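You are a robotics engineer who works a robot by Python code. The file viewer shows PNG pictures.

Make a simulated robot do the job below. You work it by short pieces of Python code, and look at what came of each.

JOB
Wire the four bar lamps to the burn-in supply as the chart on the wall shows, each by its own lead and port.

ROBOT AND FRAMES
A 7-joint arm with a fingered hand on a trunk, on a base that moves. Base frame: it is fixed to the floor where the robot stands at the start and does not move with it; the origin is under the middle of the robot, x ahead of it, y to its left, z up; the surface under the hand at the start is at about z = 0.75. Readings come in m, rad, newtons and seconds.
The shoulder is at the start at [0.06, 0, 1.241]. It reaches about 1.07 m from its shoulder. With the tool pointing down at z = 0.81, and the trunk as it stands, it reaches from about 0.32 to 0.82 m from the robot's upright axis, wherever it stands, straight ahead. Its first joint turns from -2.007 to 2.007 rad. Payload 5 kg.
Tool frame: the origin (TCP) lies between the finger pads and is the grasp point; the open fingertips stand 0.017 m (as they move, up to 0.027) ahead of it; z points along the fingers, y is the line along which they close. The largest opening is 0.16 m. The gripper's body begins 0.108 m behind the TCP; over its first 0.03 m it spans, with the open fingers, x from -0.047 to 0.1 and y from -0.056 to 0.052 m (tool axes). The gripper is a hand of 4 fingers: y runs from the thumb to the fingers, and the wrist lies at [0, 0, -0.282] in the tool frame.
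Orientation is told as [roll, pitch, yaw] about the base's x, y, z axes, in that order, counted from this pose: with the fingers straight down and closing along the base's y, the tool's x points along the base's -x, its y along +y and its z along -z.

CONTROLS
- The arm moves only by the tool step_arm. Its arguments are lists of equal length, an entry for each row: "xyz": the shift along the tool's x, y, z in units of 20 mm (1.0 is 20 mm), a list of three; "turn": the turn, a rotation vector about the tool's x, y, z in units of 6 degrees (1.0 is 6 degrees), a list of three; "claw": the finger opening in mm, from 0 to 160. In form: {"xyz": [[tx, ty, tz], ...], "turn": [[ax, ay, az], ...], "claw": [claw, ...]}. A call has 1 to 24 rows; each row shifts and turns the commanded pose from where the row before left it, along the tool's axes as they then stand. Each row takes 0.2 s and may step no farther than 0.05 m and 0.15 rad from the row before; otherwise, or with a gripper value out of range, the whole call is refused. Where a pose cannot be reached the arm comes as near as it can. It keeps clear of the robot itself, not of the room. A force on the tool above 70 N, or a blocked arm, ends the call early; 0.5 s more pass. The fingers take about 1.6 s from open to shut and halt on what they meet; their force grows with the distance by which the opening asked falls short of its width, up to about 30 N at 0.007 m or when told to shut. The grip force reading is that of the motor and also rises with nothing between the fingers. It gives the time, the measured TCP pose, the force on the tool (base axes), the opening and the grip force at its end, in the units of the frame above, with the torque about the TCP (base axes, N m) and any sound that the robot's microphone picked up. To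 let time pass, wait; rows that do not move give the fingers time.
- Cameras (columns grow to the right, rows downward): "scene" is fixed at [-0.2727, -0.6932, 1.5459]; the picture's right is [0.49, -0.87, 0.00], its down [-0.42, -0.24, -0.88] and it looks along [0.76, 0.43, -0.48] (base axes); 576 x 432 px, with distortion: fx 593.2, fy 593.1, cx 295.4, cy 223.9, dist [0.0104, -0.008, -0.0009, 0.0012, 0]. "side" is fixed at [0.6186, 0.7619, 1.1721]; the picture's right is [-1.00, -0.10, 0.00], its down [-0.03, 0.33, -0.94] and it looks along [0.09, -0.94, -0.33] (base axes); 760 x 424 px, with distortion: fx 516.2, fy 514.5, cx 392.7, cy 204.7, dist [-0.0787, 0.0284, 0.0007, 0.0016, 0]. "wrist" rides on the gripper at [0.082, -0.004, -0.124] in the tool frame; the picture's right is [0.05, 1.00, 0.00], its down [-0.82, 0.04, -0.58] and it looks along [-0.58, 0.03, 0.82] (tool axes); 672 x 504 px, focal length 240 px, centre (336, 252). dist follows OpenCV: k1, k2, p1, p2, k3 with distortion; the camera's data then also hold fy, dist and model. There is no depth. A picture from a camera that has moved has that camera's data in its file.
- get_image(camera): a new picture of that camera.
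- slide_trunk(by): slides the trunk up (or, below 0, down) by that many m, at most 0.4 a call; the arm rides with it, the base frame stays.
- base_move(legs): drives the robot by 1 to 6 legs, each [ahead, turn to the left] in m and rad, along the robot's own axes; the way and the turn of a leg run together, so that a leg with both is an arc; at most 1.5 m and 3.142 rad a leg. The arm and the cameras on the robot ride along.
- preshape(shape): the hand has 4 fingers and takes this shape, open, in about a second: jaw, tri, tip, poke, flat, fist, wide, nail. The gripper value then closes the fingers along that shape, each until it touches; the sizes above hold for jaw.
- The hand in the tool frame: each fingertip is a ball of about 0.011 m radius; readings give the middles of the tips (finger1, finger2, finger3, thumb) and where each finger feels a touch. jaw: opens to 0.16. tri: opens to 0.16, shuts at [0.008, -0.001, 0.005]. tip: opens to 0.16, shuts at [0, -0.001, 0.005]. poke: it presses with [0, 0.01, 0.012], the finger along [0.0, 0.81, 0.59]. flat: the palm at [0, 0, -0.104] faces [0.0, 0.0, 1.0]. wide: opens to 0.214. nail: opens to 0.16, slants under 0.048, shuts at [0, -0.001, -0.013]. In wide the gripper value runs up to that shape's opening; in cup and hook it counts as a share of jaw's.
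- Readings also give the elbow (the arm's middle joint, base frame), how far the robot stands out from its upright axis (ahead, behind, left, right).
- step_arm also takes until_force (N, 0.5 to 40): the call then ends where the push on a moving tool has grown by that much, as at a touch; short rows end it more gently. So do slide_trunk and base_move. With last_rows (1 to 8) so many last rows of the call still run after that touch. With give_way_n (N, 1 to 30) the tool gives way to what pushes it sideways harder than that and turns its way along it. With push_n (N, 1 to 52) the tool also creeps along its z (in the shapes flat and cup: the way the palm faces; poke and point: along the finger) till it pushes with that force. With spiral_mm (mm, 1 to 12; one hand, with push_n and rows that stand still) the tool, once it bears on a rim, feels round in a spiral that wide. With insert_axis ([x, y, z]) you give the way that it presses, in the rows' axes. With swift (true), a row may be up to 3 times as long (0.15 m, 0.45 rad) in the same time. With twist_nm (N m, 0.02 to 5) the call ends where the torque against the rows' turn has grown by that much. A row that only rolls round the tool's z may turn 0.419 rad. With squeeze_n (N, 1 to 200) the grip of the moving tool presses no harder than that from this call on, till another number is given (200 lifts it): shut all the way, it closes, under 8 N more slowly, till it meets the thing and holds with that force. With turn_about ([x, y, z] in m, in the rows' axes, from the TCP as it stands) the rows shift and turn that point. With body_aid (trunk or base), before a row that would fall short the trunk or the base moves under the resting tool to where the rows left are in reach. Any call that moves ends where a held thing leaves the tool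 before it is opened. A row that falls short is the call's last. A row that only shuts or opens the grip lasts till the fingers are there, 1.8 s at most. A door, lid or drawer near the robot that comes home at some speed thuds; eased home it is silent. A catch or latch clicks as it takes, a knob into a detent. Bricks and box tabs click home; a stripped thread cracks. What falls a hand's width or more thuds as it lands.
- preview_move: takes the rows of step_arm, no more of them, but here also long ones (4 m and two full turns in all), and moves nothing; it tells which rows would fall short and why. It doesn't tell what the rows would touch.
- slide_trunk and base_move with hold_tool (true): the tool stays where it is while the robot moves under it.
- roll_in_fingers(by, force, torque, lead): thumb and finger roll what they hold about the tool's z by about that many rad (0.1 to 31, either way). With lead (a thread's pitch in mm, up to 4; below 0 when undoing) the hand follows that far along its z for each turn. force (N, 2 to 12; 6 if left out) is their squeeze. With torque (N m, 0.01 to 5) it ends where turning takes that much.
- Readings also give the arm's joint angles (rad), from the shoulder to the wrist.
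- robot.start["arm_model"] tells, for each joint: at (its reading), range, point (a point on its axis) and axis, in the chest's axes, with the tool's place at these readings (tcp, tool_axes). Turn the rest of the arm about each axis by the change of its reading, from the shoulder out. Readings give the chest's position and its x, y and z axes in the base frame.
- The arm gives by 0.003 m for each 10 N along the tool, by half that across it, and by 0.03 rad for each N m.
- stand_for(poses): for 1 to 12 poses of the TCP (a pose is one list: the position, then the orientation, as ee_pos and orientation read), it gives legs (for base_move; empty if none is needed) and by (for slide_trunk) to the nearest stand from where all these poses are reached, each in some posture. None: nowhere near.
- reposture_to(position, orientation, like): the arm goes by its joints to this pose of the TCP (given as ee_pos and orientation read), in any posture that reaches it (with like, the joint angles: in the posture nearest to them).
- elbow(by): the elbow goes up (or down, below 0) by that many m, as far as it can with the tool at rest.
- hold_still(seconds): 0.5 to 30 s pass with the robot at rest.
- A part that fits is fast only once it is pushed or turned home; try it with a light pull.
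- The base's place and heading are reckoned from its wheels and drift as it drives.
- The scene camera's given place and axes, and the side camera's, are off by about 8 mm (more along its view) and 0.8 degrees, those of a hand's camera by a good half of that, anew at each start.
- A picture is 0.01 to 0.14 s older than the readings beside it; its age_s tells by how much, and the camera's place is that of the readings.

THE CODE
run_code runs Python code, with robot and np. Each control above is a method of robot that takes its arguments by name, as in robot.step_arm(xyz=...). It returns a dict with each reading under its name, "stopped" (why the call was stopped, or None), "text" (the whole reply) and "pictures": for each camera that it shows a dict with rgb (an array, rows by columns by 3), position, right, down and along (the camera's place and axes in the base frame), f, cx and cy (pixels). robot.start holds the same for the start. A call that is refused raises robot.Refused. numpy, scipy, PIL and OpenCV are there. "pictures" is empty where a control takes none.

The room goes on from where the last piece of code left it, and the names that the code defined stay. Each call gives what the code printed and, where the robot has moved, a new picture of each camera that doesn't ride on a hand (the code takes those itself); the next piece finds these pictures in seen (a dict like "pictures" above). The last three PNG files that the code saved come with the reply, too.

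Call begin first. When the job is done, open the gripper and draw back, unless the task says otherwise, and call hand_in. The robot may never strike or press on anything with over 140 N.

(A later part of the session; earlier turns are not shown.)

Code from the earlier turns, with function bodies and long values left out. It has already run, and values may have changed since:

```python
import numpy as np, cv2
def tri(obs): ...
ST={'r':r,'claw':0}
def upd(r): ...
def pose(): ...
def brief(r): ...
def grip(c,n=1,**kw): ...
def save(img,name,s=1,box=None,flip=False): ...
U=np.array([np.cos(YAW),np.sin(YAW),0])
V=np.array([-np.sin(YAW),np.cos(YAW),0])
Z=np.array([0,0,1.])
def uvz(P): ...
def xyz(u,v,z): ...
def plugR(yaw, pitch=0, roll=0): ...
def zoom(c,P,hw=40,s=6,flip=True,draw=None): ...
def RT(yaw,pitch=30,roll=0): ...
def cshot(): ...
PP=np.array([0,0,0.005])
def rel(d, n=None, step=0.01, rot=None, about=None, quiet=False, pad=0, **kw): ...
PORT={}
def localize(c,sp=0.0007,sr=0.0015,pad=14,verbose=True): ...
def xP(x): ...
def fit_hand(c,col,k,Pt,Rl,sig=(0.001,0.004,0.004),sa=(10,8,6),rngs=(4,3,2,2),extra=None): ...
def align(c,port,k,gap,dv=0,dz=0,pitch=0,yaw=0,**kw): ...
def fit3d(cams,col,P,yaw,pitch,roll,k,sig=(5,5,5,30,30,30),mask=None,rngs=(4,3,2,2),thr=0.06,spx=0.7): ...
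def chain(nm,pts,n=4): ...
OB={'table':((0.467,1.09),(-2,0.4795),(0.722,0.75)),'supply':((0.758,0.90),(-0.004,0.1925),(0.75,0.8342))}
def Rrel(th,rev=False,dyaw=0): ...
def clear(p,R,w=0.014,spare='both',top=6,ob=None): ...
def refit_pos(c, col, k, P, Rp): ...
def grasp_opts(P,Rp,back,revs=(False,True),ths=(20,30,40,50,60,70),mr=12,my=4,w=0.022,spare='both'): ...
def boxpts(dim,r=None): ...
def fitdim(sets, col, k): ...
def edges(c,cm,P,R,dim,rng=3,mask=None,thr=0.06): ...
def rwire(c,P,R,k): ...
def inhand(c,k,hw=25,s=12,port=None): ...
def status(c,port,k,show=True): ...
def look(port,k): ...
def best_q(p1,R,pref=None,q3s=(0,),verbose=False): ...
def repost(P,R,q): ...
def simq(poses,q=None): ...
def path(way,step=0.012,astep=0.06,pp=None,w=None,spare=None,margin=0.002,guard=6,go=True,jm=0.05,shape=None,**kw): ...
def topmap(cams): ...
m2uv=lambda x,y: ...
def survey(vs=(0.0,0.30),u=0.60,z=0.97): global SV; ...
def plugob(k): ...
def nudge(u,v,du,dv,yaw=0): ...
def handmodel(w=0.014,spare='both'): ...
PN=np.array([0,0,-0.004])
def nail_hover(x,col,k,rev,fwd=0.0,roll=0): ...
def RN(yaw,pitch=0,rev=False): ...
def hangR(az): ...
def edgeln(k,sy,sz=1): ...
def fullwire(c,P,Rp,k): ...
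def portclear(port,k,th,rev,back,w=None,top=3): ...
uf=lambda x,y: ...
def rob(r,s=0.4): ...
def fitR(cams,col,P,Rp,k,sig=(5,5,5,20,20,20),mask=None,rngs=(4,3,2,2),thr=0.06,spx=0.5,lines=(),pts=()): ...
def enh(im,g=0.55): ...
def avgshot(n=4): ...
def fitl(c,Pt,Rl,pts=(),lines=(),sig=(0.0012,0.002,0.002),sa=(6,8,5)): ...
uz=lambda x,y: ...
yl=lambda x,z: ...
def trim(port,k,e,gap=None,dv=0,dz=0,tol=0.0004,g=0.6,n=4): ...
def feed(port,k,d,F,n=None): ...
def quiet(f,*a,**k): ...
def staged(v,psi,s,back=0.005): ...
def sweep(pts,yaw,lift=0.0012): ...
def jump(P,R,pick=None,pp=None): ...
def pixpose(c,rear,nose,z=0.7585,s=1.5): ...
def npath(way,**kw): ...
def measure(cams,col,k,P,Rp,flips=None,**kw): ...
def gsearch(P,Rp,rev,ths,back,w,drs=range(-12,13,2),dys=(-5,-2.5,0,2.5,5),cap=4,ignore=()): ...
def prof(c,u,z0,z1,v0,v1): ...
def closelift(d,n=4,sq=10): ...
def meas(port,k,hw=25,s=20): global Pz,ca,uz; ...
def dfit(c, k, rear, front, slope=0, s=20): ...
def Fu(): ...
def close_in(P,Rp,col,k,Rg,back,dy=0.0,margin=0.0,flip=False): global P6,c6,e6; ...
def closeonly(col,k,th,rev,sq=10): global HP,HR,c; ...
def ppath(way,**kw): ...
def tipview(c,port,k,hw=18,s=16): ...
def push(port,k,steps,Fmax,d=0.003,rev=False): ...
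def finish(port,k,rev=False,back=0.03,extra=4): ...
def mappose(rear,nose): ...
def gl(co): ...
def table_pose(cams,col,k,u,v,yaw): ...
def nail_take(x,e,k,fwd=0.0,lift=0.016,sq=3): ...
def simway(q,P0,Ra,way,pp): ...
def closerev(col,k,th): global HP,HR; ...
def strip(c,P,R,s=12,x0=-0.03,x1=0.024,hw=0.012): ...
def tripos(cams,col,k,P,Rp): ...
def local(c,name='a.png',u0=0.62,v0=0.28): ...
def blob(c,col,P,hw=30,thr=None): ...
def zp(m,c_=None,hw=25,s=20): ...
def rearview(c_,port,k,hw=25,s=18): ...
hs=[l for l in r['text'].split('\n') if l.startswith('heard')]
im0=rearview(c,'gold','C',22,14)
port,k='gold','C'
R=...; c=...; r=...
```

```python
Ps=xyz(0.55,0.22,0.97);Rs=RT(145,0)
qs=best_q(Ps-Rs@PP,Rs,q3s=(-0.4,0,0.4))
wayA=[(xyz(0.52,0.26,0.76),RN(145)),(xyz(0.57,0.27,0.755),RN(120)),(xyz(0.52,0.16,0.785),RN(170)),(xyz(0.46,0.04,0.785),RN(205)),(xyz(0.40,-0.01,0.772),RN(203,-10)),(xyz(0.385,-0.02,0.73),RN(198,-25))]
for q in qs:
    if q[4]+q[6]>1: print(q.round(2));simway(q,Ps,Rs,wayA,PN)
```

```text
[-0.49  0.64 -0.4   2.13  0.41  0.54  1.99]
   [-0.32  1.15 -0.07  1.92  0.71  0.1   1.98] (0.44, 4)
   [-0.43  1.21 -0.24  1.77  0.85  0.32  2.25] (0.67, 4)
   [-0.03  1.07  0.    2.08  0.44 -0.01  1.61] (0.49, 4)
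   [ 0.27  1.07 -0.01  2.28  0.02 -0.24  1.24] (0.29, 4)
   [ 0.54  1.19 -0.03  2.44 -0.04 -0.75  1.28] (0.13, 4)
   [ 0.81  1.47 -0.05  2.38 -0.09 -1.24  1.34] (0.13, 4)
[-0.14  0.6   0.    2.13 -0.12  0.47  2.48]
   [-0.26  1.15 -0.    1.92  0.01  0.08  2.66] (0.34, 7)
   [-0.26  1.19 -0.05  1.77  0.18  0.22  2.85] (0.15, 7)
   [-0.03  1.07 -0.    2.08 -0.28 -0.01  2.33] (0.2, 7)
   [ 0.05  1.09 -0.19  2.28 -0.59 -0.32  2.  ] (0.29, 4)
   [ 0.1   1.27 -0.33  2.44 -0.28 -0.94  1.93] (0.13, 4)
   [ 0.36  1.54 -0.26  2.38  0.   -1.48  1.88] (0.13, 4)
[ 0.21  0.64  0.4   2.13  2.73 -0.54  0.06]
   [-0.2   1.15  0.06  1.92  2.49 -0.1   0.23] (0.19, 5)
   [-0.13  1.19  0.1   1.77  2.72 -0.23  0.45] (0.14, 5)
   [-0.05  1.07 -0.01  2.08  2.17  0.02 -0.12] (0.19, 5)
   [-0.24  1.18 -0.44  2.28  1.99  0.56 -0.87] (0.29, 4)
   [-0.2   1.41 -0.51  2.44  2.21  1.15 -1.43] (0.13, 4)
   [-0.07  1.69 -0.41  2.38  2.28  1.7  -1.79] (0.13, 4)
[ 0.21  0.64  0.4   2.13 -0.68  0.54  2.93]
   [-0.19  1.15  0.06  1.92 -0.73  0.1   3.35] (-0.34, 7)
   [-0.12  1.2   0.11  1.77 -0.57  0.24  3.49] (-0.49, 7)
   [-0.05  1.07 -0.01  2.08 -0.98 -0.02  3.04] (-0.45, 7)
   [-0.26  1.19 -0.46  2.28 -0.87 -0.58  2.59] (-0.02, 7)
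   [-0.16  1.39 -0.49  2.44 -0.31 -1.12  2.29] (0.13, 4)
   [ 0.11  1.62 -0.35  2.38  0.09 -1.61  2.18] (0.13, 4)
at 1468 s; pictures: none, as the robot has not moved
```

```python
grip(30,1)
path([(xyz(0.55,0.18,1.0),RT(30,0))],guard=0,step=0.035,astep=0.12)
qh=simway(qs[0],Ps,Rs,[(xyz(0.55,0.22,1.0),Rs)],PP)
repost(xyz(0.55,0.22,1.0),Rs,qh)
path([(xyz(0.545,0.265,0.81),Rs)],guard=0,step=0.03)
c=localize(cshot());xA=table_pose([c],'pur','A',0.527,0.277,145)
save(zoom(c,xP(xA)[0],80,6,flip=False,draw=rwire(c,*xP(xA),'A')),'a.png')
```

```text
rows 6 least clearance ('', 99, 0) joint margin (0.38, 4) q end [ 0.1  0.5  0.2  2.2 -0.3  0.5 -1.7]
t 1472.9 pos [0.5783, 0.0244, 1.0036] ori [-0.001, -0.004, 0.251] F [-0.5, 0.8, -0.5] T [0.04, 0.04, 0.03] w 0.0302 gf 0.0 stop: None []
   q [0.084, 0.517, 0.161, 2.182, -0.319, 0.524, -1.731]
   [-0.54  0.58 -0.45  2.14 -2.49 -0.61 -0.82] (0.37, 5)
t 1477.3 pos [0.5885, 0.065, 1.0041] ori [-0.003, -0.004, 2.257] F [0.6, 0.0, 0.3] T [0.01, 0.01, 0.01] w 0.0302 gf 0.1 stop: None []
q [-0.562, 0.585, -0.478, 2.138, -2.45, -0.62, -0.843]
rows 7 least clearance ('tnail/table', 45.5, 7) joint margin (0.44, 4) q end [-0.4  1.  -0.2  1.9 -2.3 -0.3 -1. ]
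t 1479.2 pos [0.5976, 0.1085, 0.814] ori [0.006, 0.007, 2.256] F [-0.6, 0.8, 0.5] T [-0.01, -0.05, 0.0] w 0.0302 gf 0.0 stop: None []
   q [-0.436, 1.037, -0.211, 1.932, -2.304, -0.295, -1.033]
loc: none
pur A [526.7 276.8 754.2 145.1   0.    0. ]
at 1480 s; pictures: scene, side, a.png
```

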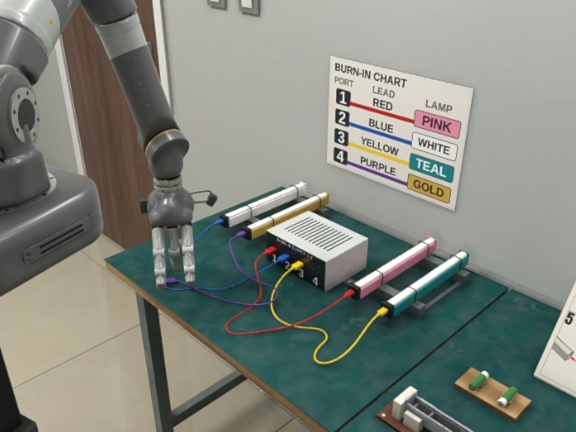

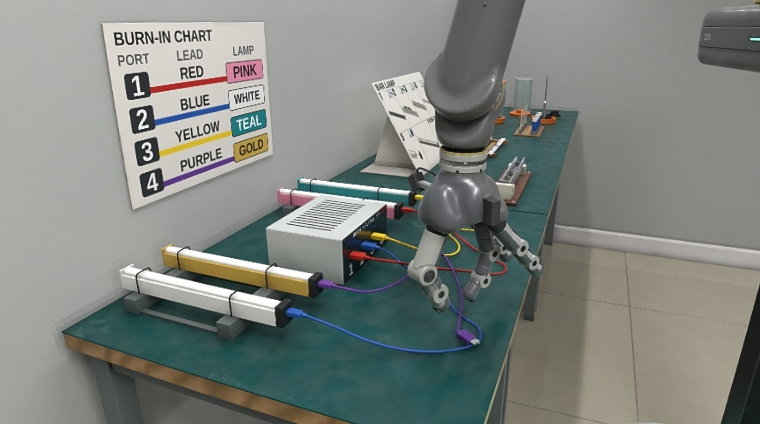

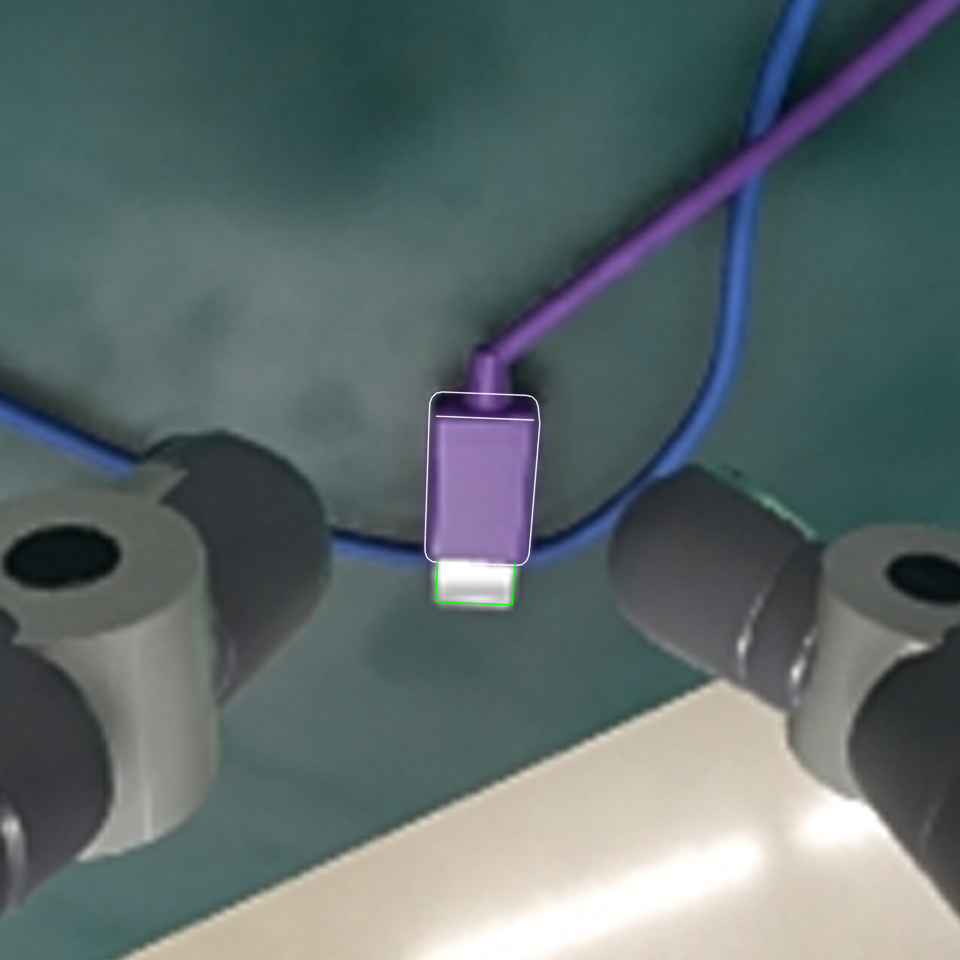

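```python
path([(xyz(0.55,0.22,0.98),Rs)],guard=0,step=0.035)
q1=[q for q in qs if 0<q[4]<1 and q[6]>1][0];print(q1)
repost(Ps,Rs,q1)
x,e=nail_hover(xA,'pur','A',False,fwd=-0.003)
way=[((0.525,0.27,0.78),148),((0.50,0.16,0.787),175),((0.46,0.04,0.785),205),((0.40,-0.015,0.774),203,-10),((0.388,-0.025,0.735),197,-25)]
npath(way,step=0.02,astep=0.12,go=False)
```

```text
rows 6 least clearance ('tnail/table', 72.9, 1) joint margin (0.43, 4) q end [-0.5  0.6 -0.5  2.1 -2.4 -0.6 -0.9]
t 1481.4 pos [0.5866, 0.0635, 0.9855] ori [-0.006, -0.004, 2.256] F [-0.8, 0.5, 0.0] T [0.03, 0.0, 0.0] w 0.0302 gf 0.0 stop: None []
   q [-0.527, 0.618, -0.435, 2.14, -2.44, -0.569, -0.88]
[-0.4931  0.644  -0.4     2.1309  0.4096  0.5398  1.9853]
t 1487.1 pos [0.5886, 0.0645, 0.9733] ori [-0.002, -0.002, 2.26] F [0.1, 0.9, 0.0] T [0.03, 0.01, 0.0] w 0.0302 gf 0.1 stop: None []
q [-0.503, 0.646, -0.405, 2.129, 0.421, 0.541, 1.977]
rows 7 least clearance ('tnail/table', 50.2, 7) joint margin (0.45, 4) q end [-0.4  1.1 -0.2  1.9  0.7  0.2  2. ]
t 1493.0 pos [0.584, 0.1205, 0.8017] ori [-0.001, -0.002, 2.262] F [0.7, -0.6, 0.0] T [-0.02, 0.01, -0.01] w 0.0225 gf 0.0 stop: None []
   q [-0.417, 1.054, -0.157, 1.948, 0.707, 0.23, 1.976]
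rows 3 least clearance ('tnail/table', 16.2, 3) joint margin (0.64, 4) q end [-0.4  1.1 -0.1  1.9  0.7  0.2  2. ]
t 1494.8 pos [0.5843, 0.1231, 0.7656] ori [-0.002, 0.006, 2.255] F [0.1, 0.0, 0.8] T [-0.03, -0.01, 0.01] w 0.0225 gf 0.1 stop: None []
   q [-0.401, 1.14, -0.127, 1.892, 0.74, 0.183, 1.979]
pur A [527.  277.  754.3 144.9   0.    0. ]
pinch rel plug [-3.  -0.1 15.9] tips y [ 0.0221 -0.0253]
rows 22 least clearance ('f1open/table', 10.7, 21) joint margin (0.12, 4) q end [ 0.8  1.4 -0.   2.4 -0.1 -1.2  1.3]
at 1495 s; pictures: scene, side, a.png
```

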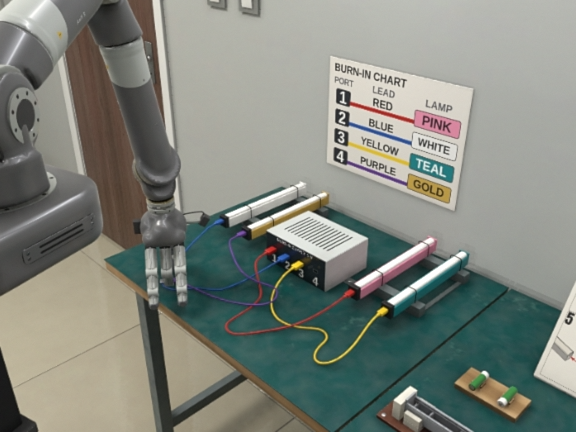

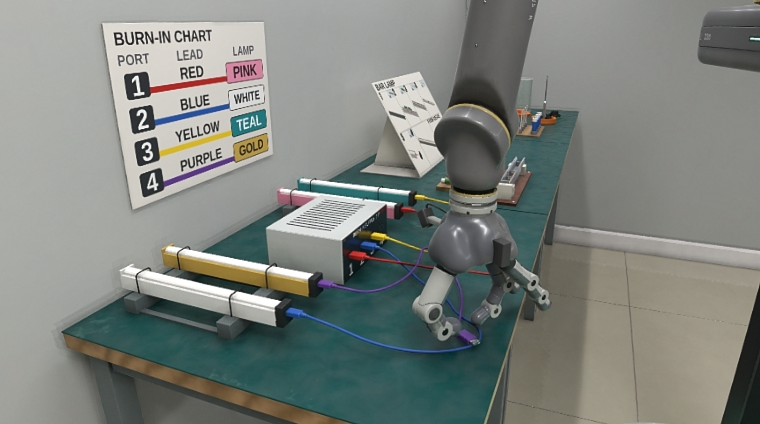

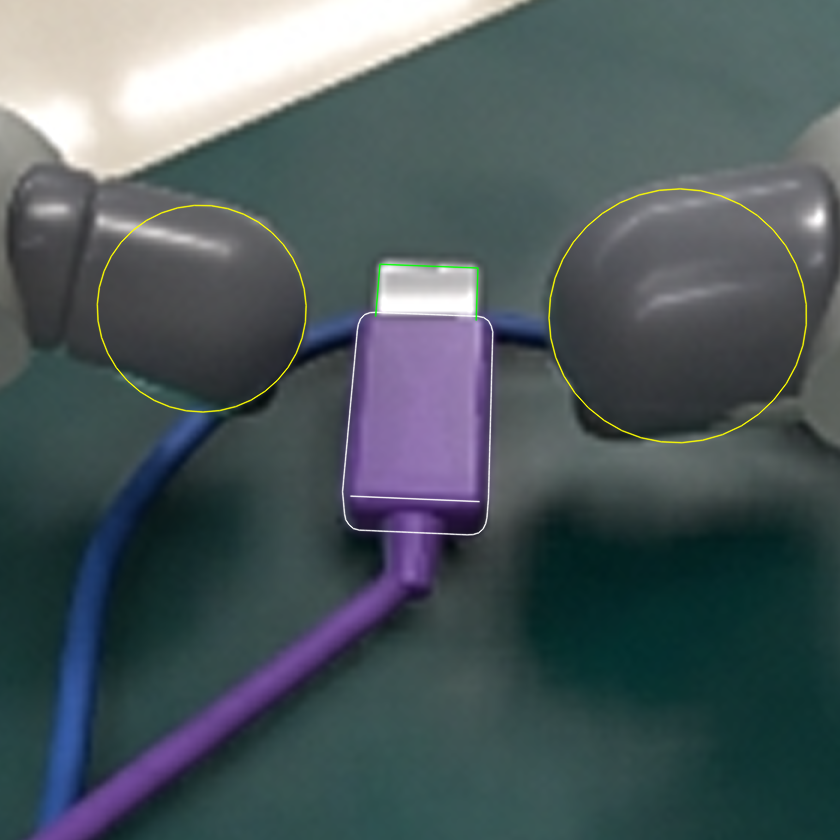

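```python
r=nail_take(x,e,'A',fwd=-0.003,lift=0.024,sq=4)
c=cshot();save(zoom(c,c['tcp']+c['R']@PN,70,6,flip=True),'a.png')
```

```text
t 1499.0 pos [0.5849, 0.1243, 0.7503] ori [0.0, 0.006, 2.255] F [-0.4, 0.2, 0.8] T [-0.01, 0.03, 0.02] w 0.0125 gf 4.4 stop: None ['touch: [-, [-0.0003, 0.0086, -0.0103], -, [-0.0003, -0.0083, -0.0089]]']
t 1500.1 pos [0.5856, 0.124, 0.7751] ori [-0.002, 0.005, 2.255] F [-0.7, 0.3, 0.6] T [-0.01, 0.03, -0.01] w 0.0111 gf 3.7 stop: None ['touch: [-, [-0.0008, 0.0062, -0.0044], -, [-0.0001, -0.0091, -0.0029]]']
at 1501 s; pictures: scene, side, a.png
```

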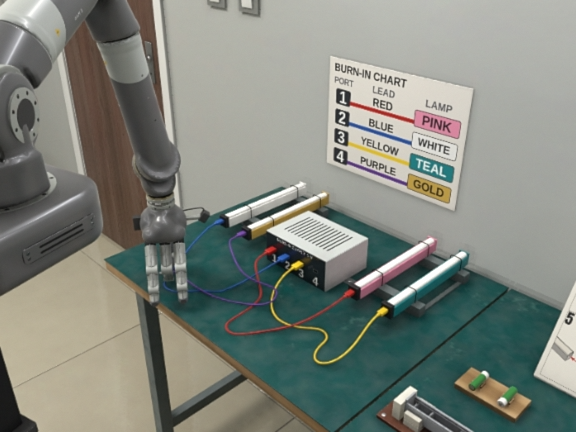

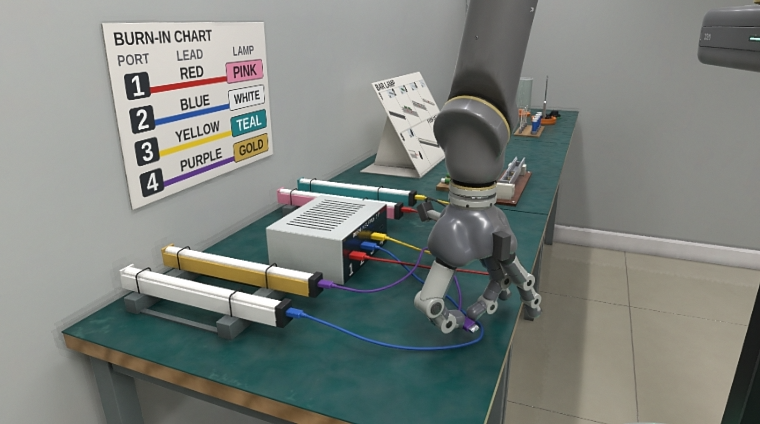

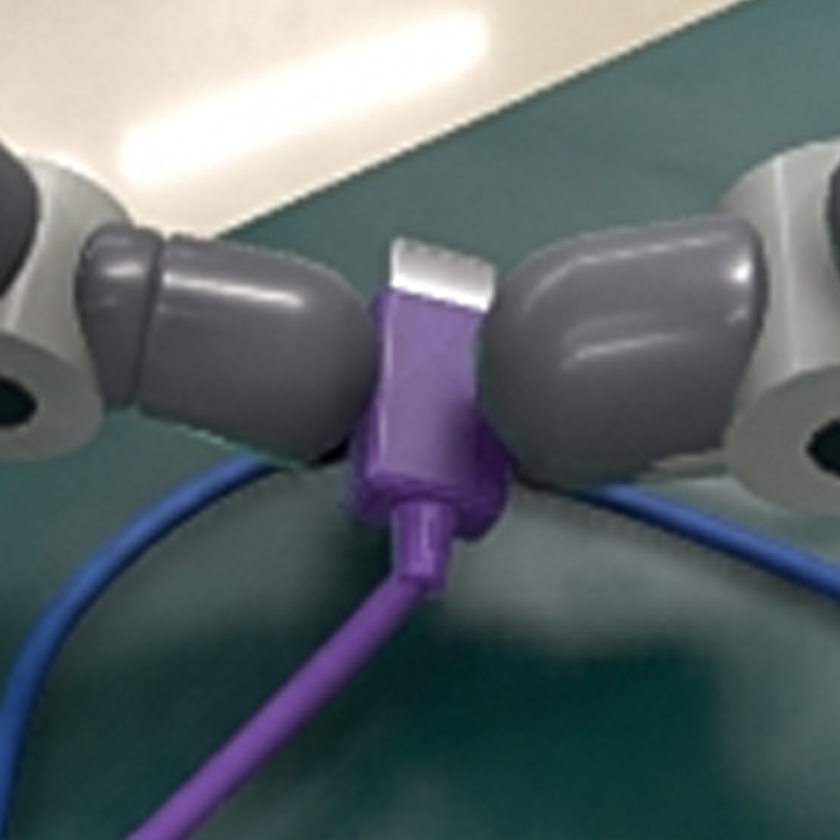

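```python
try:
    npath([((0.555,0.272,0.766),135),((0.578,0.275,0.760),125)],step=0.012,astep=0.1,guard=0,margin=-0.01)
except RuntimeError as ex_: print(ex_)
r=grip(26,2,squeeze_n=200);brief(r)
rel(Z*0.045,n=4,quiet=True)
c=cshot();save(zoom(c,xyz(0.575,0.275,0.754),80,6,flip=True),'a.png')
```

```text
rows 5 least clearance ('f1in/table', -10.0, 5) joint margin (0.69, 4) q end [-0.5  1.2 -0.3  1.7  0.8  0.4  2.2]
t 1502.1 pos [0.6272, 0.109, 0.7576] ori [0.004, 0.003, 1.908] F [0.2, -0.2, 2.5] T [-0.02, 0.25, 0.03] w 0.0084 gf 4.2 stop: None ['touch: [[0.0299, 0.1067, 0.0093], [0.0019, 0.0066, -0.0056], [-0.0297, 0.1072, 0.0071], [-0.0003, -0.0092, -0.0019]]']
   q [-0.468, 1.215, -0.274, 1.747, 0.827, 0.37, 2.182]
t 1503.7 pos [0.6278, 0.1099, 0.756] ori [0.005, -0.004, 1.911] F [-0.3, -0.2, -0.7] T [-0.01, -0.01, 0.03] w 0.0258 gf 0.1 stop: None ['mean force: [-0.04, -0.21, 1.17]']
at 1505 s; pictures: scene, side, a.png
```

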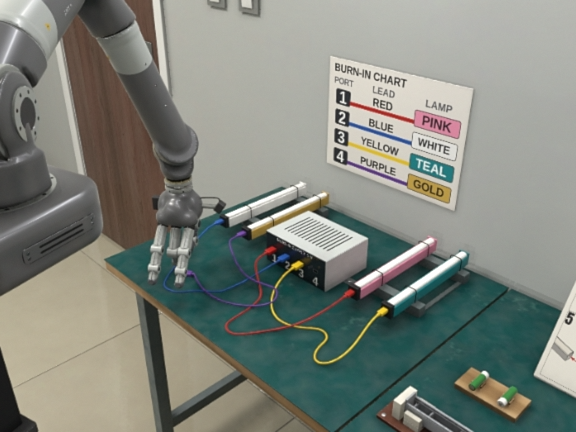

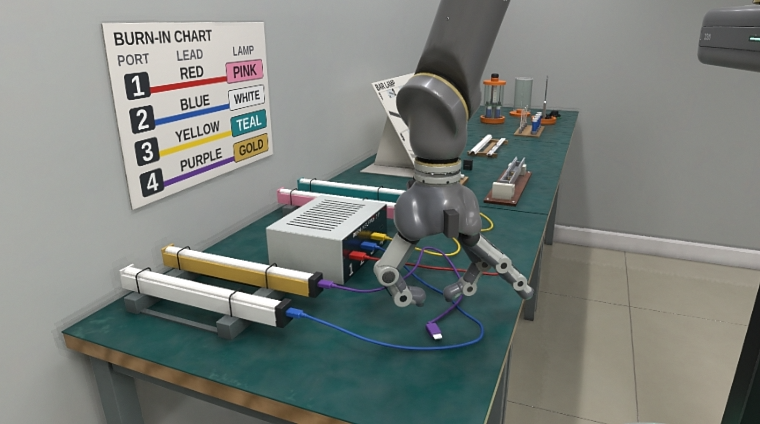

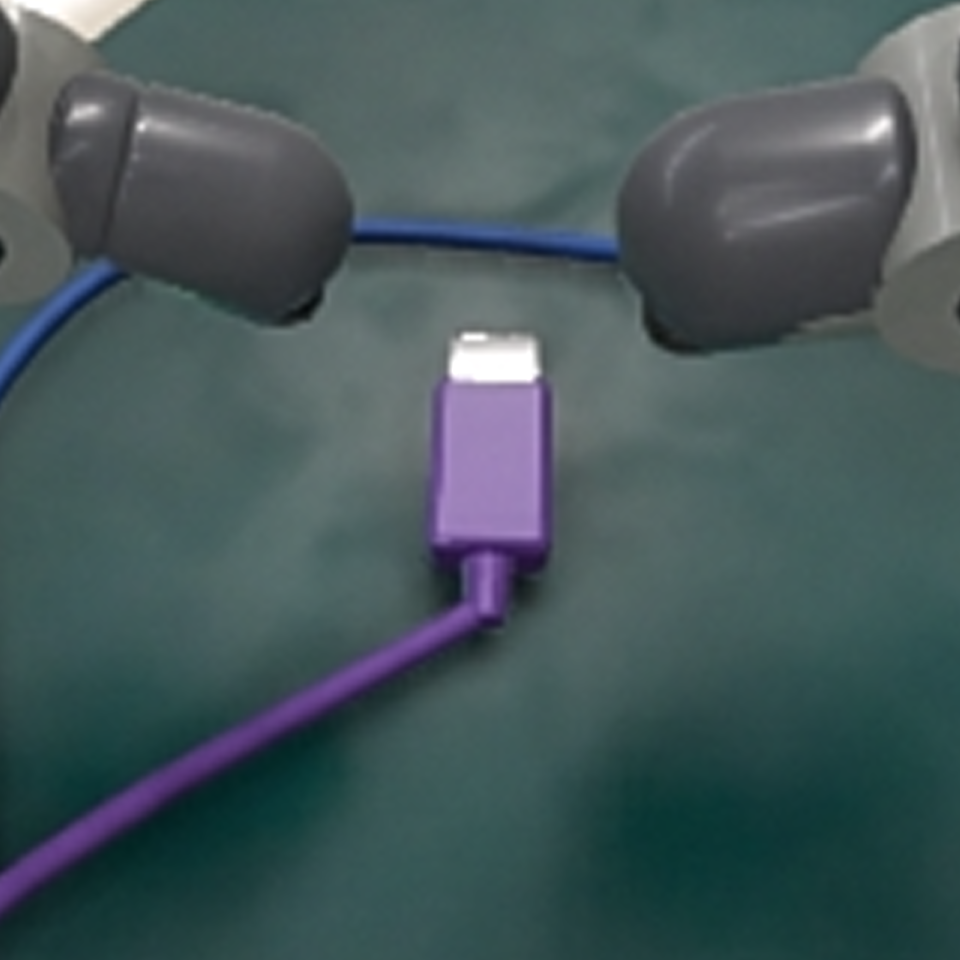

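```python
xA=table_pose([c],'pur','A',0.575,0.277,123)
x,e=nail_hover(xA,'pur','A',False)
r=nail_take(x,e,'A',lift=0.024,sq=4)
c=cshot();save(zoom(c,c['tcp']+c['R']@PN,70,6,flip=True),'a.png')
way=[((0.55,0.25,0.782),140),((0.50,0.16,0.787),175),((0.46,0.04,0.785),205),((0.40,-0.015,0.776),202,-10),((0.388,-0.025,0.735),197,-25)]
npath(way,step=0.02,astep=0.12,go=False)
```

```text
pur A [575.6 276.5 754.2 126.1   0.    0. ]
rows 1 least clearance ('tnail/table', 50.2, 1) joint margin (0.75, 4) q end [-0.5  1.1 -0.3  1.8  0.8  0.4  2.2]
t 1506.8 pos [0.628, 0.1121, 0.8005] ori [-0.004, 0.004, 1.929] F [0.2, 0.2, -0.5] T [0.02, 0.01, 0.03] w 0.0218 gf 0.1 stop: None []
   q [-0.497, 1.112, -0.304, 1.824, 0.803, 0.398, 2.169]
rows 3 least clearance ('tnail/table', 16.2, 3) joint margin (0.76, 4) q end [-0.5  1.2 -0.3  1.8  0.8  0.4  2.2]
t 1508.7 pos [0.63, 0.1119, 0.7663] ori [0.002, -0.003, 1.928] F [0.1, -0.2, -1.2] T [-0.01, -0.01, -0.04] w 0.0219 gf 0.1 stop: None []
   q [-0.475, 1.194, -0.283, 1.759, 0.822, 0.386, 2.161]
pur A [575.1 277.7 754.3 126.    0.    0. ]
pinch rel plug [-0.9 -0.9 16. ] tips y [ 0.0219 -0.0236]
t 1513.6 pos [0.6277, 0.1095, 0.7484] ori [0.012, 0.0, 1.926] F [-2.7, 0.0, 3.4] T [-0.17, 0.36, -0.01] w 0.0132 gf 4.1 stop: None ['touch: [[0.0302, 0.1178, -0.0007], [0.0002, 0.007, -0.0114], [-0.0261, 0.1099, -0.0011], [-0.0002, -0.0096, -0.0104]]']
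t 1514.7 pos [0.6274, 0.1128, 0.7707] ori [0.004, -0.004, 1.923] F [-0.3, 0.5, -0.1] T [0.03, -0.02, -0.01] w 0.0128 gf 4.3 stop: None ['touch: [-, [-0.0004, 0.007, -0.0111], -, [0.0002, -0.0092, -0.0109]]']
rows 24 least clearance ('f1in/table', 2.3, 22) joint margin (0.12, 4) q end [ 0.9  1.4 -0.   2.4 -0.1 -1.2  1.3]
at 1515 s; pictures: scene, side, a.png
```

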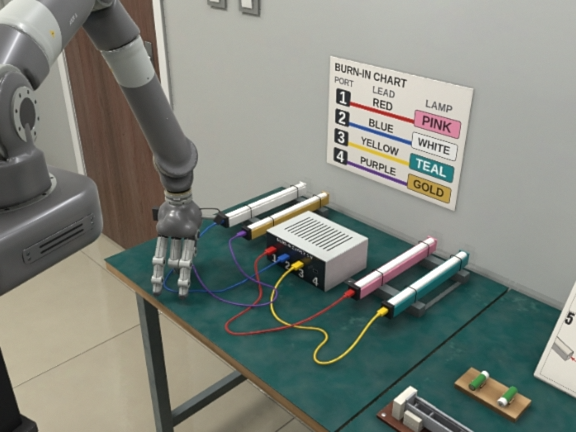

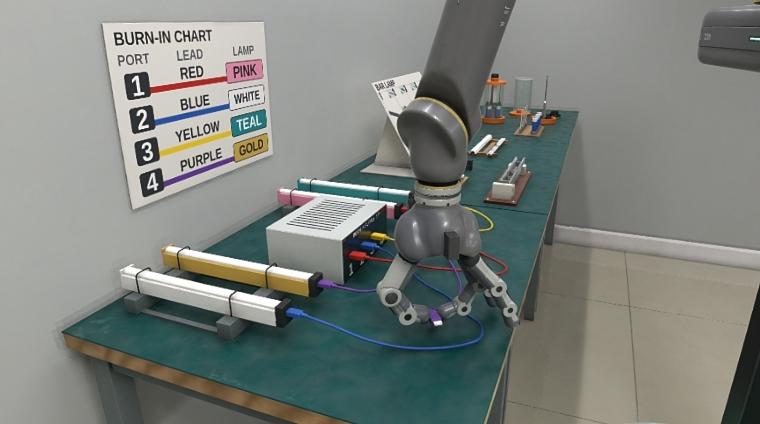

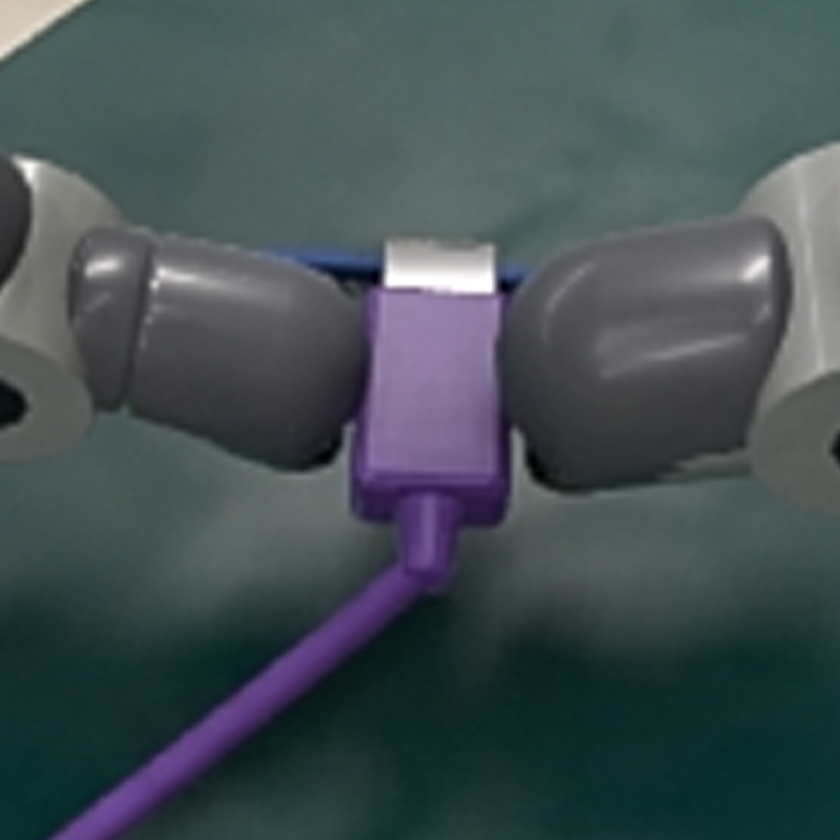

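```python
try: npath(way,step=0.02,astep=0.12,guard=0,margin=0.0)
except RuntimeError as ex_: print(ex_)
c=cshot();save(c['rgb'],'w.png',1.5)
```

```text
rows 24 least clearance ('f1in/table', 2.3, 22) joint margin (0.12, 4) q end [ 0.9  1.4 -0.   2.4 -0.1 -1.2  1.3]
t 1520.4 pos [0.3704, -0.1311, 0.7325] ori [0.004, 0.436, -3.113] F [-0.7, -0.2, 0.6] T [-0.04, 0.0, 0.04] w 0.0124 gf 3.9 stop: None ['touch: [-, [0.0004, 0.0073, -0.0109], -, [0.0002, -0.0089, -0.0099]]']
   q [0.859, 1.445, -0.026, 2.391, -0.089, -1.206, 1.299]
at 1521 s; pictures: scene, side, w.png
```

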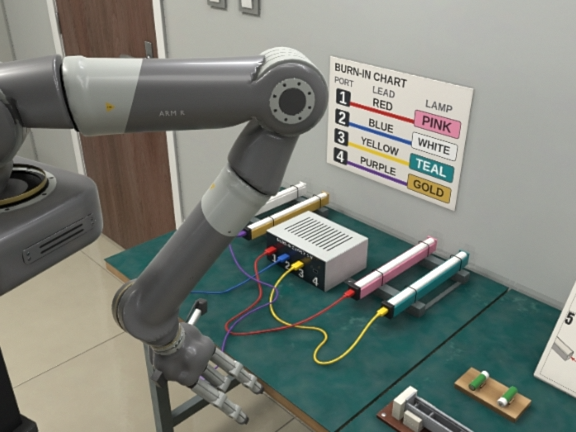

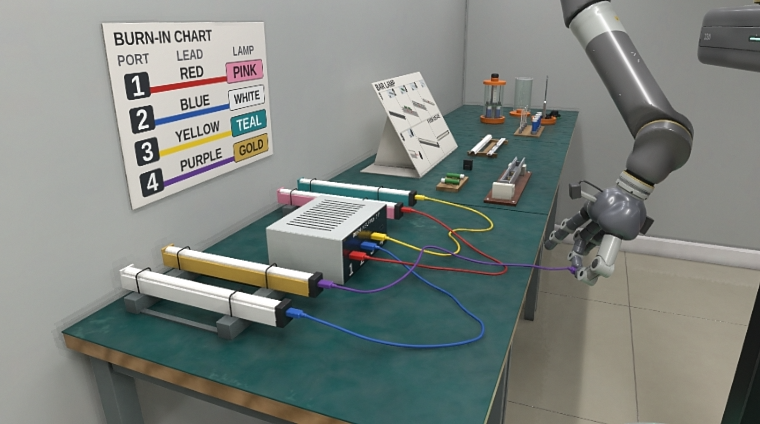

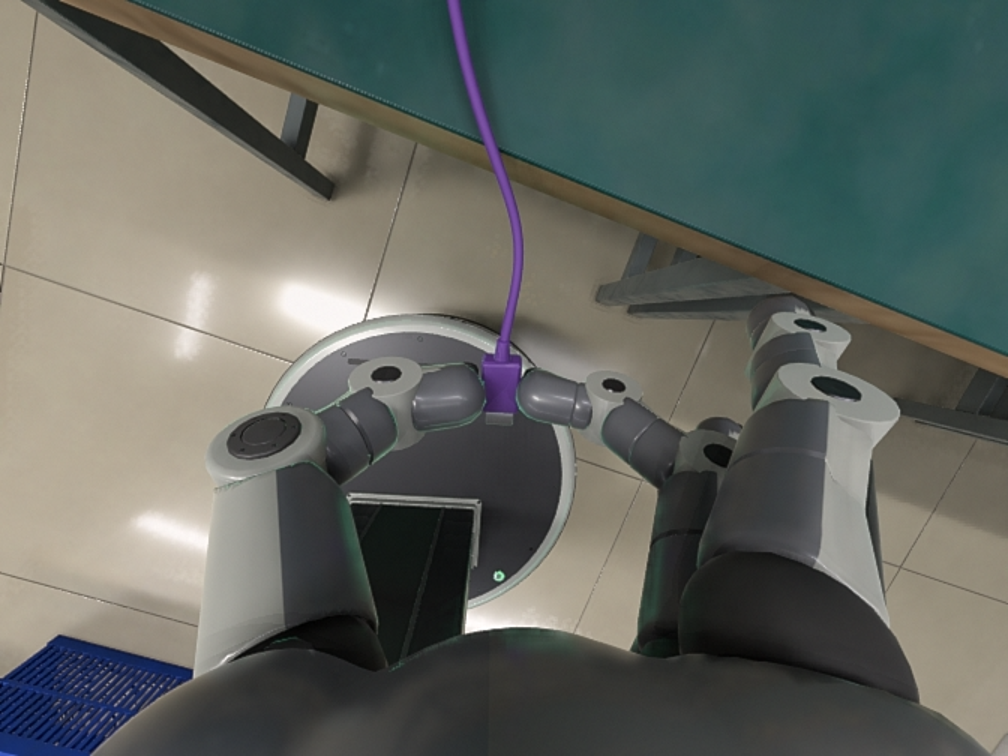

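```python
try: npath([((0.398,-0.025,0.70),188,-32)],step=0.012,astep=0.1,guard=0,margin=0.0)
except RuntimeError as ex_: print(ex_)
r=grip(34,3,squeeze_n=200);brief(r)
r=upd(robot.hold_still(seconds=1.5))
c=cshot();save(c['rgb'],'w.png',1.5)
```

```text
rows 4 least clearance ('f1in/table', 9.2, 1) joint margin (0.19, 4) q end [ 1.   1.6  0.   2.3 -0.  -1.4  1.3]
t 1522.1 pos [0.3788, -0.129, 0.6968] ori [0.0, 0.566, 3.011] F [-0.2, 0.5, 0.2] T [-0.02, 0.0, 0.03] w 0.0124 gf 3.7 stop: None ['touch: [-, [0.0008, 0.0069, -0.0114], -, [-0.0003, -0.0093, -0.01]]']
   q [0.997, 1.646, 0.023, 2.269, -0.03, -1.412, 1.349]
t 1523.8 pos [0.3784, -0.1289, 0.697] ori [0.0, 0.566, 3.011] F [0.3, -0.2, 1.2] T [0.01, -0.01, 0.01] w 0.0341 gf 0.0 stop: None ['mean force: [-0.31, -0.03, -0.05]']
at 1526 s; pictures: scene, side, w.png
```

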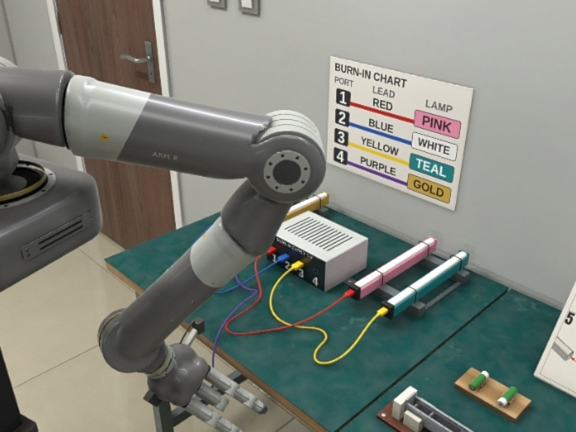

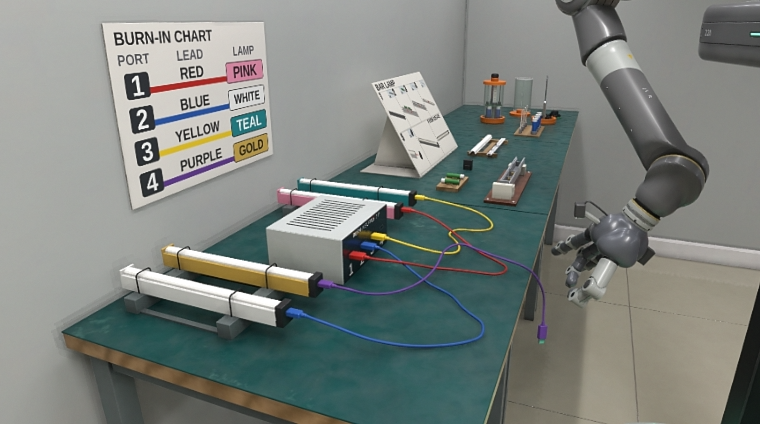

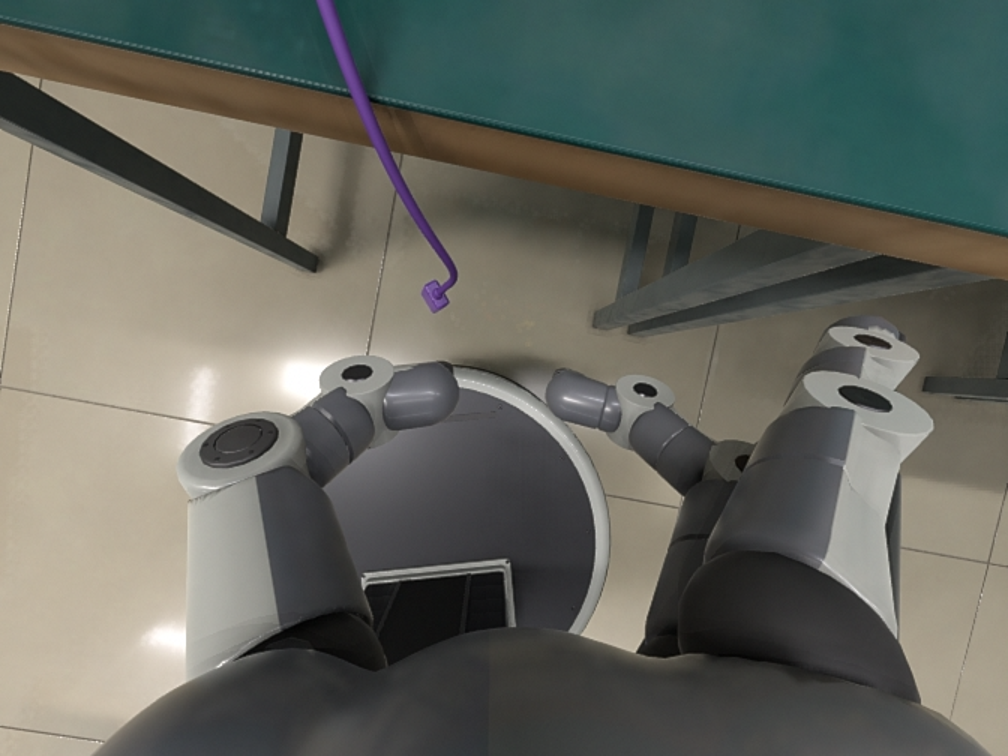

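```python
P,res=tri([(c,np.array([435,297])/1.5),(seen['side'],np.array([542.5,332.]))]);print(uvz(P),res)
save(np.hstack([zoom(c,P,30,10,flip=False),zoom(seen['side'],P,30,10,flip=False)]),'a.png')
cdown=c
path([(xyz(0.385,-0.06,0.80),RN(188,-20)),(xyz(0.48,-0.10,0.90),RN(188,0)),(xyz(0.53,-0.12,0.95),RN(188,0))],pp=PN,guard=0,step=0.025,astep=0.12)
ST['claw']=40;r=upd(robot.preshape(shape='tip'));r=grip(38,1,squeeze_n=200)
for az in (120,126,135,150):
    for th_ in (50,55):
        Rg=hangR(az)@Rrel(th_,True);print(az,th_,clear(P+Z*0.005-Rg@PP,Rg,0.03,'both',3),[q.round(1).tolist() for q in best_q(P-Rg@PP,Rg,q3s=(-0.3,0,0.3)) if q[4]+q[6]>2])
```

```text
[0.4321 0.0243 0.6295] [array([-0.9,  4.4]), array([-2.1, -0.7])]
rows 14 least clearance ('f1open/table', 23.1, 1) joint margin (0.04, 4) q end [ 0.8  0.7  0.1  2.2 -0.3  0.3  1.2]
Traceback (most recent call last):
  File "code259", line 4, in <module>
    path([(xyz(0.385,-0.06,0.80),RN(188,-20)),(xyz(0.48,-0.10,0.90),RN(188,0)),(xyz(0.53,-0.12,0.95),RN(188,0))],pp=PN,guard=0,step=0.025,astep=0.12)
    ~~~~^^^^^^^^^^^^^^^^^^^^^^^^^^^^^^^^^^^^^^^^^^^^^^^^^^^^^^^^^^^^^^^^^^^^^^^^^^^^^^^^^^^^^^^^^^^^^^^^^^^^^^^^^^^^^^^^^^^^^^^^^^^^^^^^^^^^^^^^^^^^^
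  File "code71", line 44, in path
    if m[0]<jm: raise RuntimeError('joint limit')
                ^^^^^^^^^^^^^^^^^^^^^^^^^^^^^^^^^
RuntimeError: joint limit
at 1526 s; pictures: a.png
```

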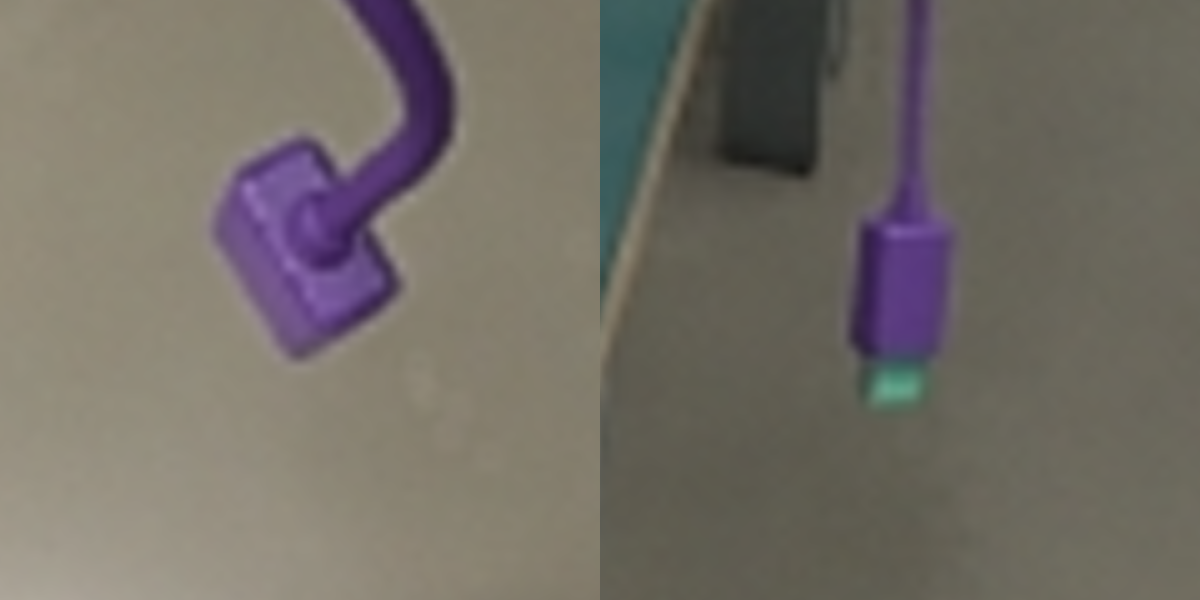

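```python
path([(xyz(0.395,-0.08,0.73),RN(185,-25)),(xyz(0.41,-0.12,0.80),RN(185,-10)),(xyz(0.48,-0.13,0.89),RN(188,0)),(xyz(0.53,-0.12,0.95),RN(188,0))],pp=PN,guard=0,step=0.025,astep=0.12)
ST['claw']=40;r=upd(robot.preshape(shape='tip'));r=grip(38,1,squeeze_n=200)
for az in (120,126,135,150):
    for th_ in (50,55):
        Rg=hangR(az)@Rrel(th_,True);print(az,th_,clear(P+Z*0.005-Rg@PP,Rg,0.03,'both',3),[q.round(1).tolist() for q in best_q(P-Rg@PP,Rg,q3s=(-0.3,0,0.3))])
```

```text
rows 16 least clearance ('f1open/table', 23.5, 1) joint margin (0.18, 4) q end [ 0.8  0.7  0.2  2.2 -0.5  0.4  1.3]
t 1529.6 pos [0.4802, -0.2608, 0.9451] ori [0.0, -0.006, 3.005] F [-0.2, -0.5, -0.5] T [0.02, -0.03, -0.01] w 0.0342 gf 0.0 stop: None []
   q [0.817, 0.672, 0.169, 2.18, -0.445, 0.37, 1.265]
120 50 [('f3open/table', -10.1), ('f3in/table', -7.0), ('f2/table', 16.4)] [[-0.9, 1.8, -0.3, 1.9, 1.3, -0.3, -0.4], [-0.9, 1.8, -0.3, 1.9, -2.0, 0.3, 2.6], [-0.4, 1.7, 0.0, 1.9, 1.4, -0.9, -0.7], [-0.4, 1.7, 0.0, 1.9, -2.2, 0.9, 2.0], [0.2, 1.8, 0.3, 1.9, 1.4, -1.5, -0.8], [0.2, 1.8, 0.3, 1.9, -2.6, 1.5, 1.5]]
120 55 [('f3open/table', -12.6), ('f3in/table', -9.3), ('f2/table', 11.1)] [[-0.8, 1.7, -0.3, 1.9, 0.9, -0.3, -0.1], [-0.8, 1.7, -0.3, 1.9, -2.4, 0.3, 2.9], [-0.3, 1.7, 0.0, 1.9, 1.3, -0.9, -0.6], [-0.3, 1.7, 0.0, 1.9, -2.3, 0.9, 2.1], [0.3, 1.7, 0.3, 1.9, 1.3, -1.4, -0.8], [0.3, 1.7, 0.3, 1.9, -2.7, 1.4, 1.5]]
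126 50 [('f3open/table', -10.0), ('f3in/table', -5.4), ('f2/table', 22.9)] [[-1.0, 1.8, -0.3, 1.9, 1.1, -0.4, -0.2], [-1.0, 1.8, -0.3, 1.9, -2.2, 0.4, 2.7], [-0.4, 1.7, 0.0, 1.9, 1.3, -1.0, -0.6], [-0.4, 1.7, 0.0, 1.9, -2.3, 1.0, 2.0], [0.2, 1.8, 0.3, 1.9, 1.3, -1.5, -0.8], [0.2, 1.8, 0.3, 1.9, -2.8, 1.5, 1.4]]
126 55 [('f3open/table', -12.6), ('f3in/table', -9.3), ('f2/table', 17.8)] [[-0.9, 1.8, -0.3, 2.0, 0.8, -0.4, -0.0], [-0.9, 1.8, -0.3, 2.0, -2.5, 0.4, 2.9], [-0.3, 1.7, 0.0, 2.0, 1.2, -0.9, -0.6], [-0.3, 1.7, 0.0, 2.0, -2.5, 0.9, 2.1], [0.3, 1.8, 0.3, 2.0, 1.2, -1.5, -0.9], [0.3, 1.8, 0.3, 2.0, -2.8, 1.5, 1.4]]
135 50 [('f3open/table', -1.4), ('f3in/table', 2.3), ('f2/table', 30.4)] [[-1.0, 1.9, -0.3, 2.0, 0.9, -0.5, -0.0], [-1.0, 1.9, -0.3, 2.0, -2.4, 0.5, 2.9], [-0.4, 1.8, 0.0, 2.0, 1.2, -1.1, -0.6], [-0.4, 1.8, 0.0, 2.0, -2.5, 1.1, 2.0], [0.3, 1.9, 0.3, 2.0, 1.2, -1.7, -0.8]]
135 55 [('f3open/table', -7.1), ('f3in/table', -3.3), ('f2/table', 24.9)] [[-0.9, 1.8, -0.3, 2.0, 0.7, -0.5, 0.1], [-0.9, 1.8, -0.3, 2.0, -2.7, 0.5, 2.9], [-0.3, 1.7, 0.0, 2.0, 1.1, -1.1, -0.6], [-0.3, 1.7, 0.0, 2.0, -2.6, 1.1, 2.0], [0.4, 1.8, 0.3, 2.0, 1.1, -1.6, -0.9]]
150 50 [('f3open/table', 7.7), ('f3in/table', 11.9), ('f2/table', 43.9)] [[-1.2, 2.0, -0.3, 2.0, 0.8, -0.7, 0.2], [-1.2, 2.0, -0.3, 2.0, -2.7, 0.7, 3.0], [-0.3, 1.8, 0.0, 2.0, 1.0, -1.4, -0.5], [0.7, 2.0, 0.3, 2.0, 0.8, -1.9, -1.1], [0.7, 2.0, 0.3, 2.0, 2.7, 1.9, 0.8]]
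150 55 [('f3open/table', 2.1), ('f3in/table', 7.1), ('f2/table', 39.2)] [[-1.0, 1.9, -0.3, 2.0, 0.7, -0.8, 0.1], [-1.0, 1.9, -0.3, 2.0, -2.9, 0.8, 2.9], [-0.2, 1.8, 0.0, 2.0, 0.9, -1.3, -0.6], [0.7, 1.9, 0.3, 2.0, 0.8, -1.7, -1.2], [0.7, 1.9, 0.3, 2.0, 2.8, 1.7, 0.9]]
at 1533 s; pictures: scene, side
```

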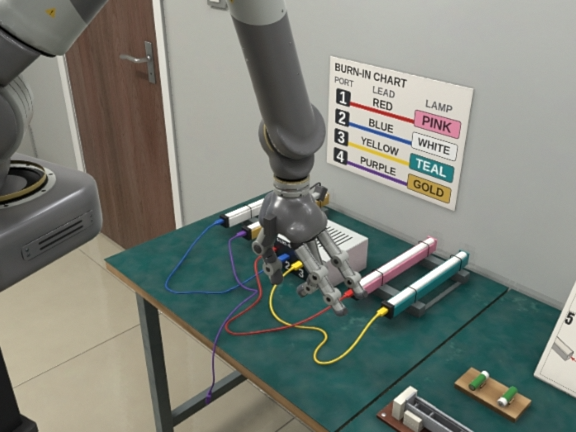

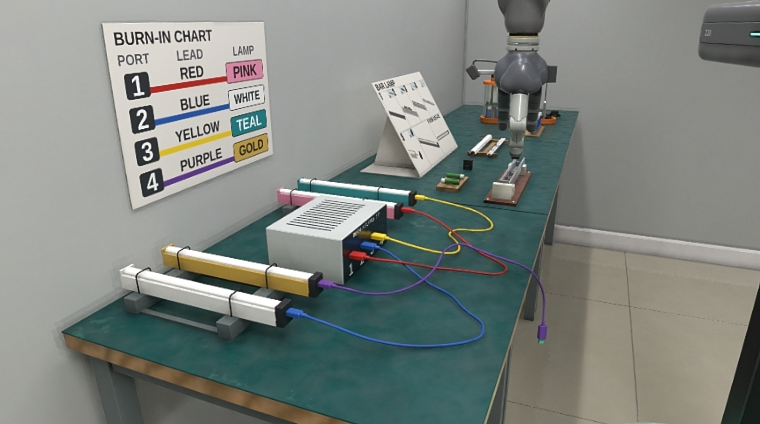

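```python
Rp=hangR(132);Rm=hangR(165);Rv=Rm@Rrel(50,True)
Pv=P-Rm[:,0]*0.045+Rm[:,2]*0.036
wayd=[(xyz(0.53,-0.10,0.95),RT(270,0)),(xyz(0.50,-0.09,0.93),RT(350,0)),(xyz(0.43,-0.08,0.82),RT(355,-10)),(xyz(0.40,-0.03,0.72),hangR(170)@Rrel(58,True)),(Pv,Rv)]
path(wayd,step=0.025,astep=0.12,go=False)
p,R=pose();simway(np.array(ST['r']['joint angles']),p+R@PP,R,wayd,PP)
```

```text
rows 41 least clearance ('f3open/table', 17.1, 40) joint margin (-1.22, 5) q end [ 1.3  2.   0.2  2.2 -4.1  1.9  0.1]
   [ 1.03  0.68  0.46  2.22 -0.91  0.46  0.24] (0.34, 4)
   [ 1.17  0.76  0.58  2.3  -1.3   0.49 -0.83] (0.26, 4)
   [ 1.01  1.03  0.37  2.23 -1.49  0.46 -0.72] (0.27, 4)
   [ 1.37  1.7   0.22  2.37 -3.83  1.51  0.25] (-0.97, 5)
   [ 1.31  2.04  0.23  2.2  -4.08  1.89  0.13] (-1.22, 5)
at 1533 s; pictures: none, as the robot has not moved
```

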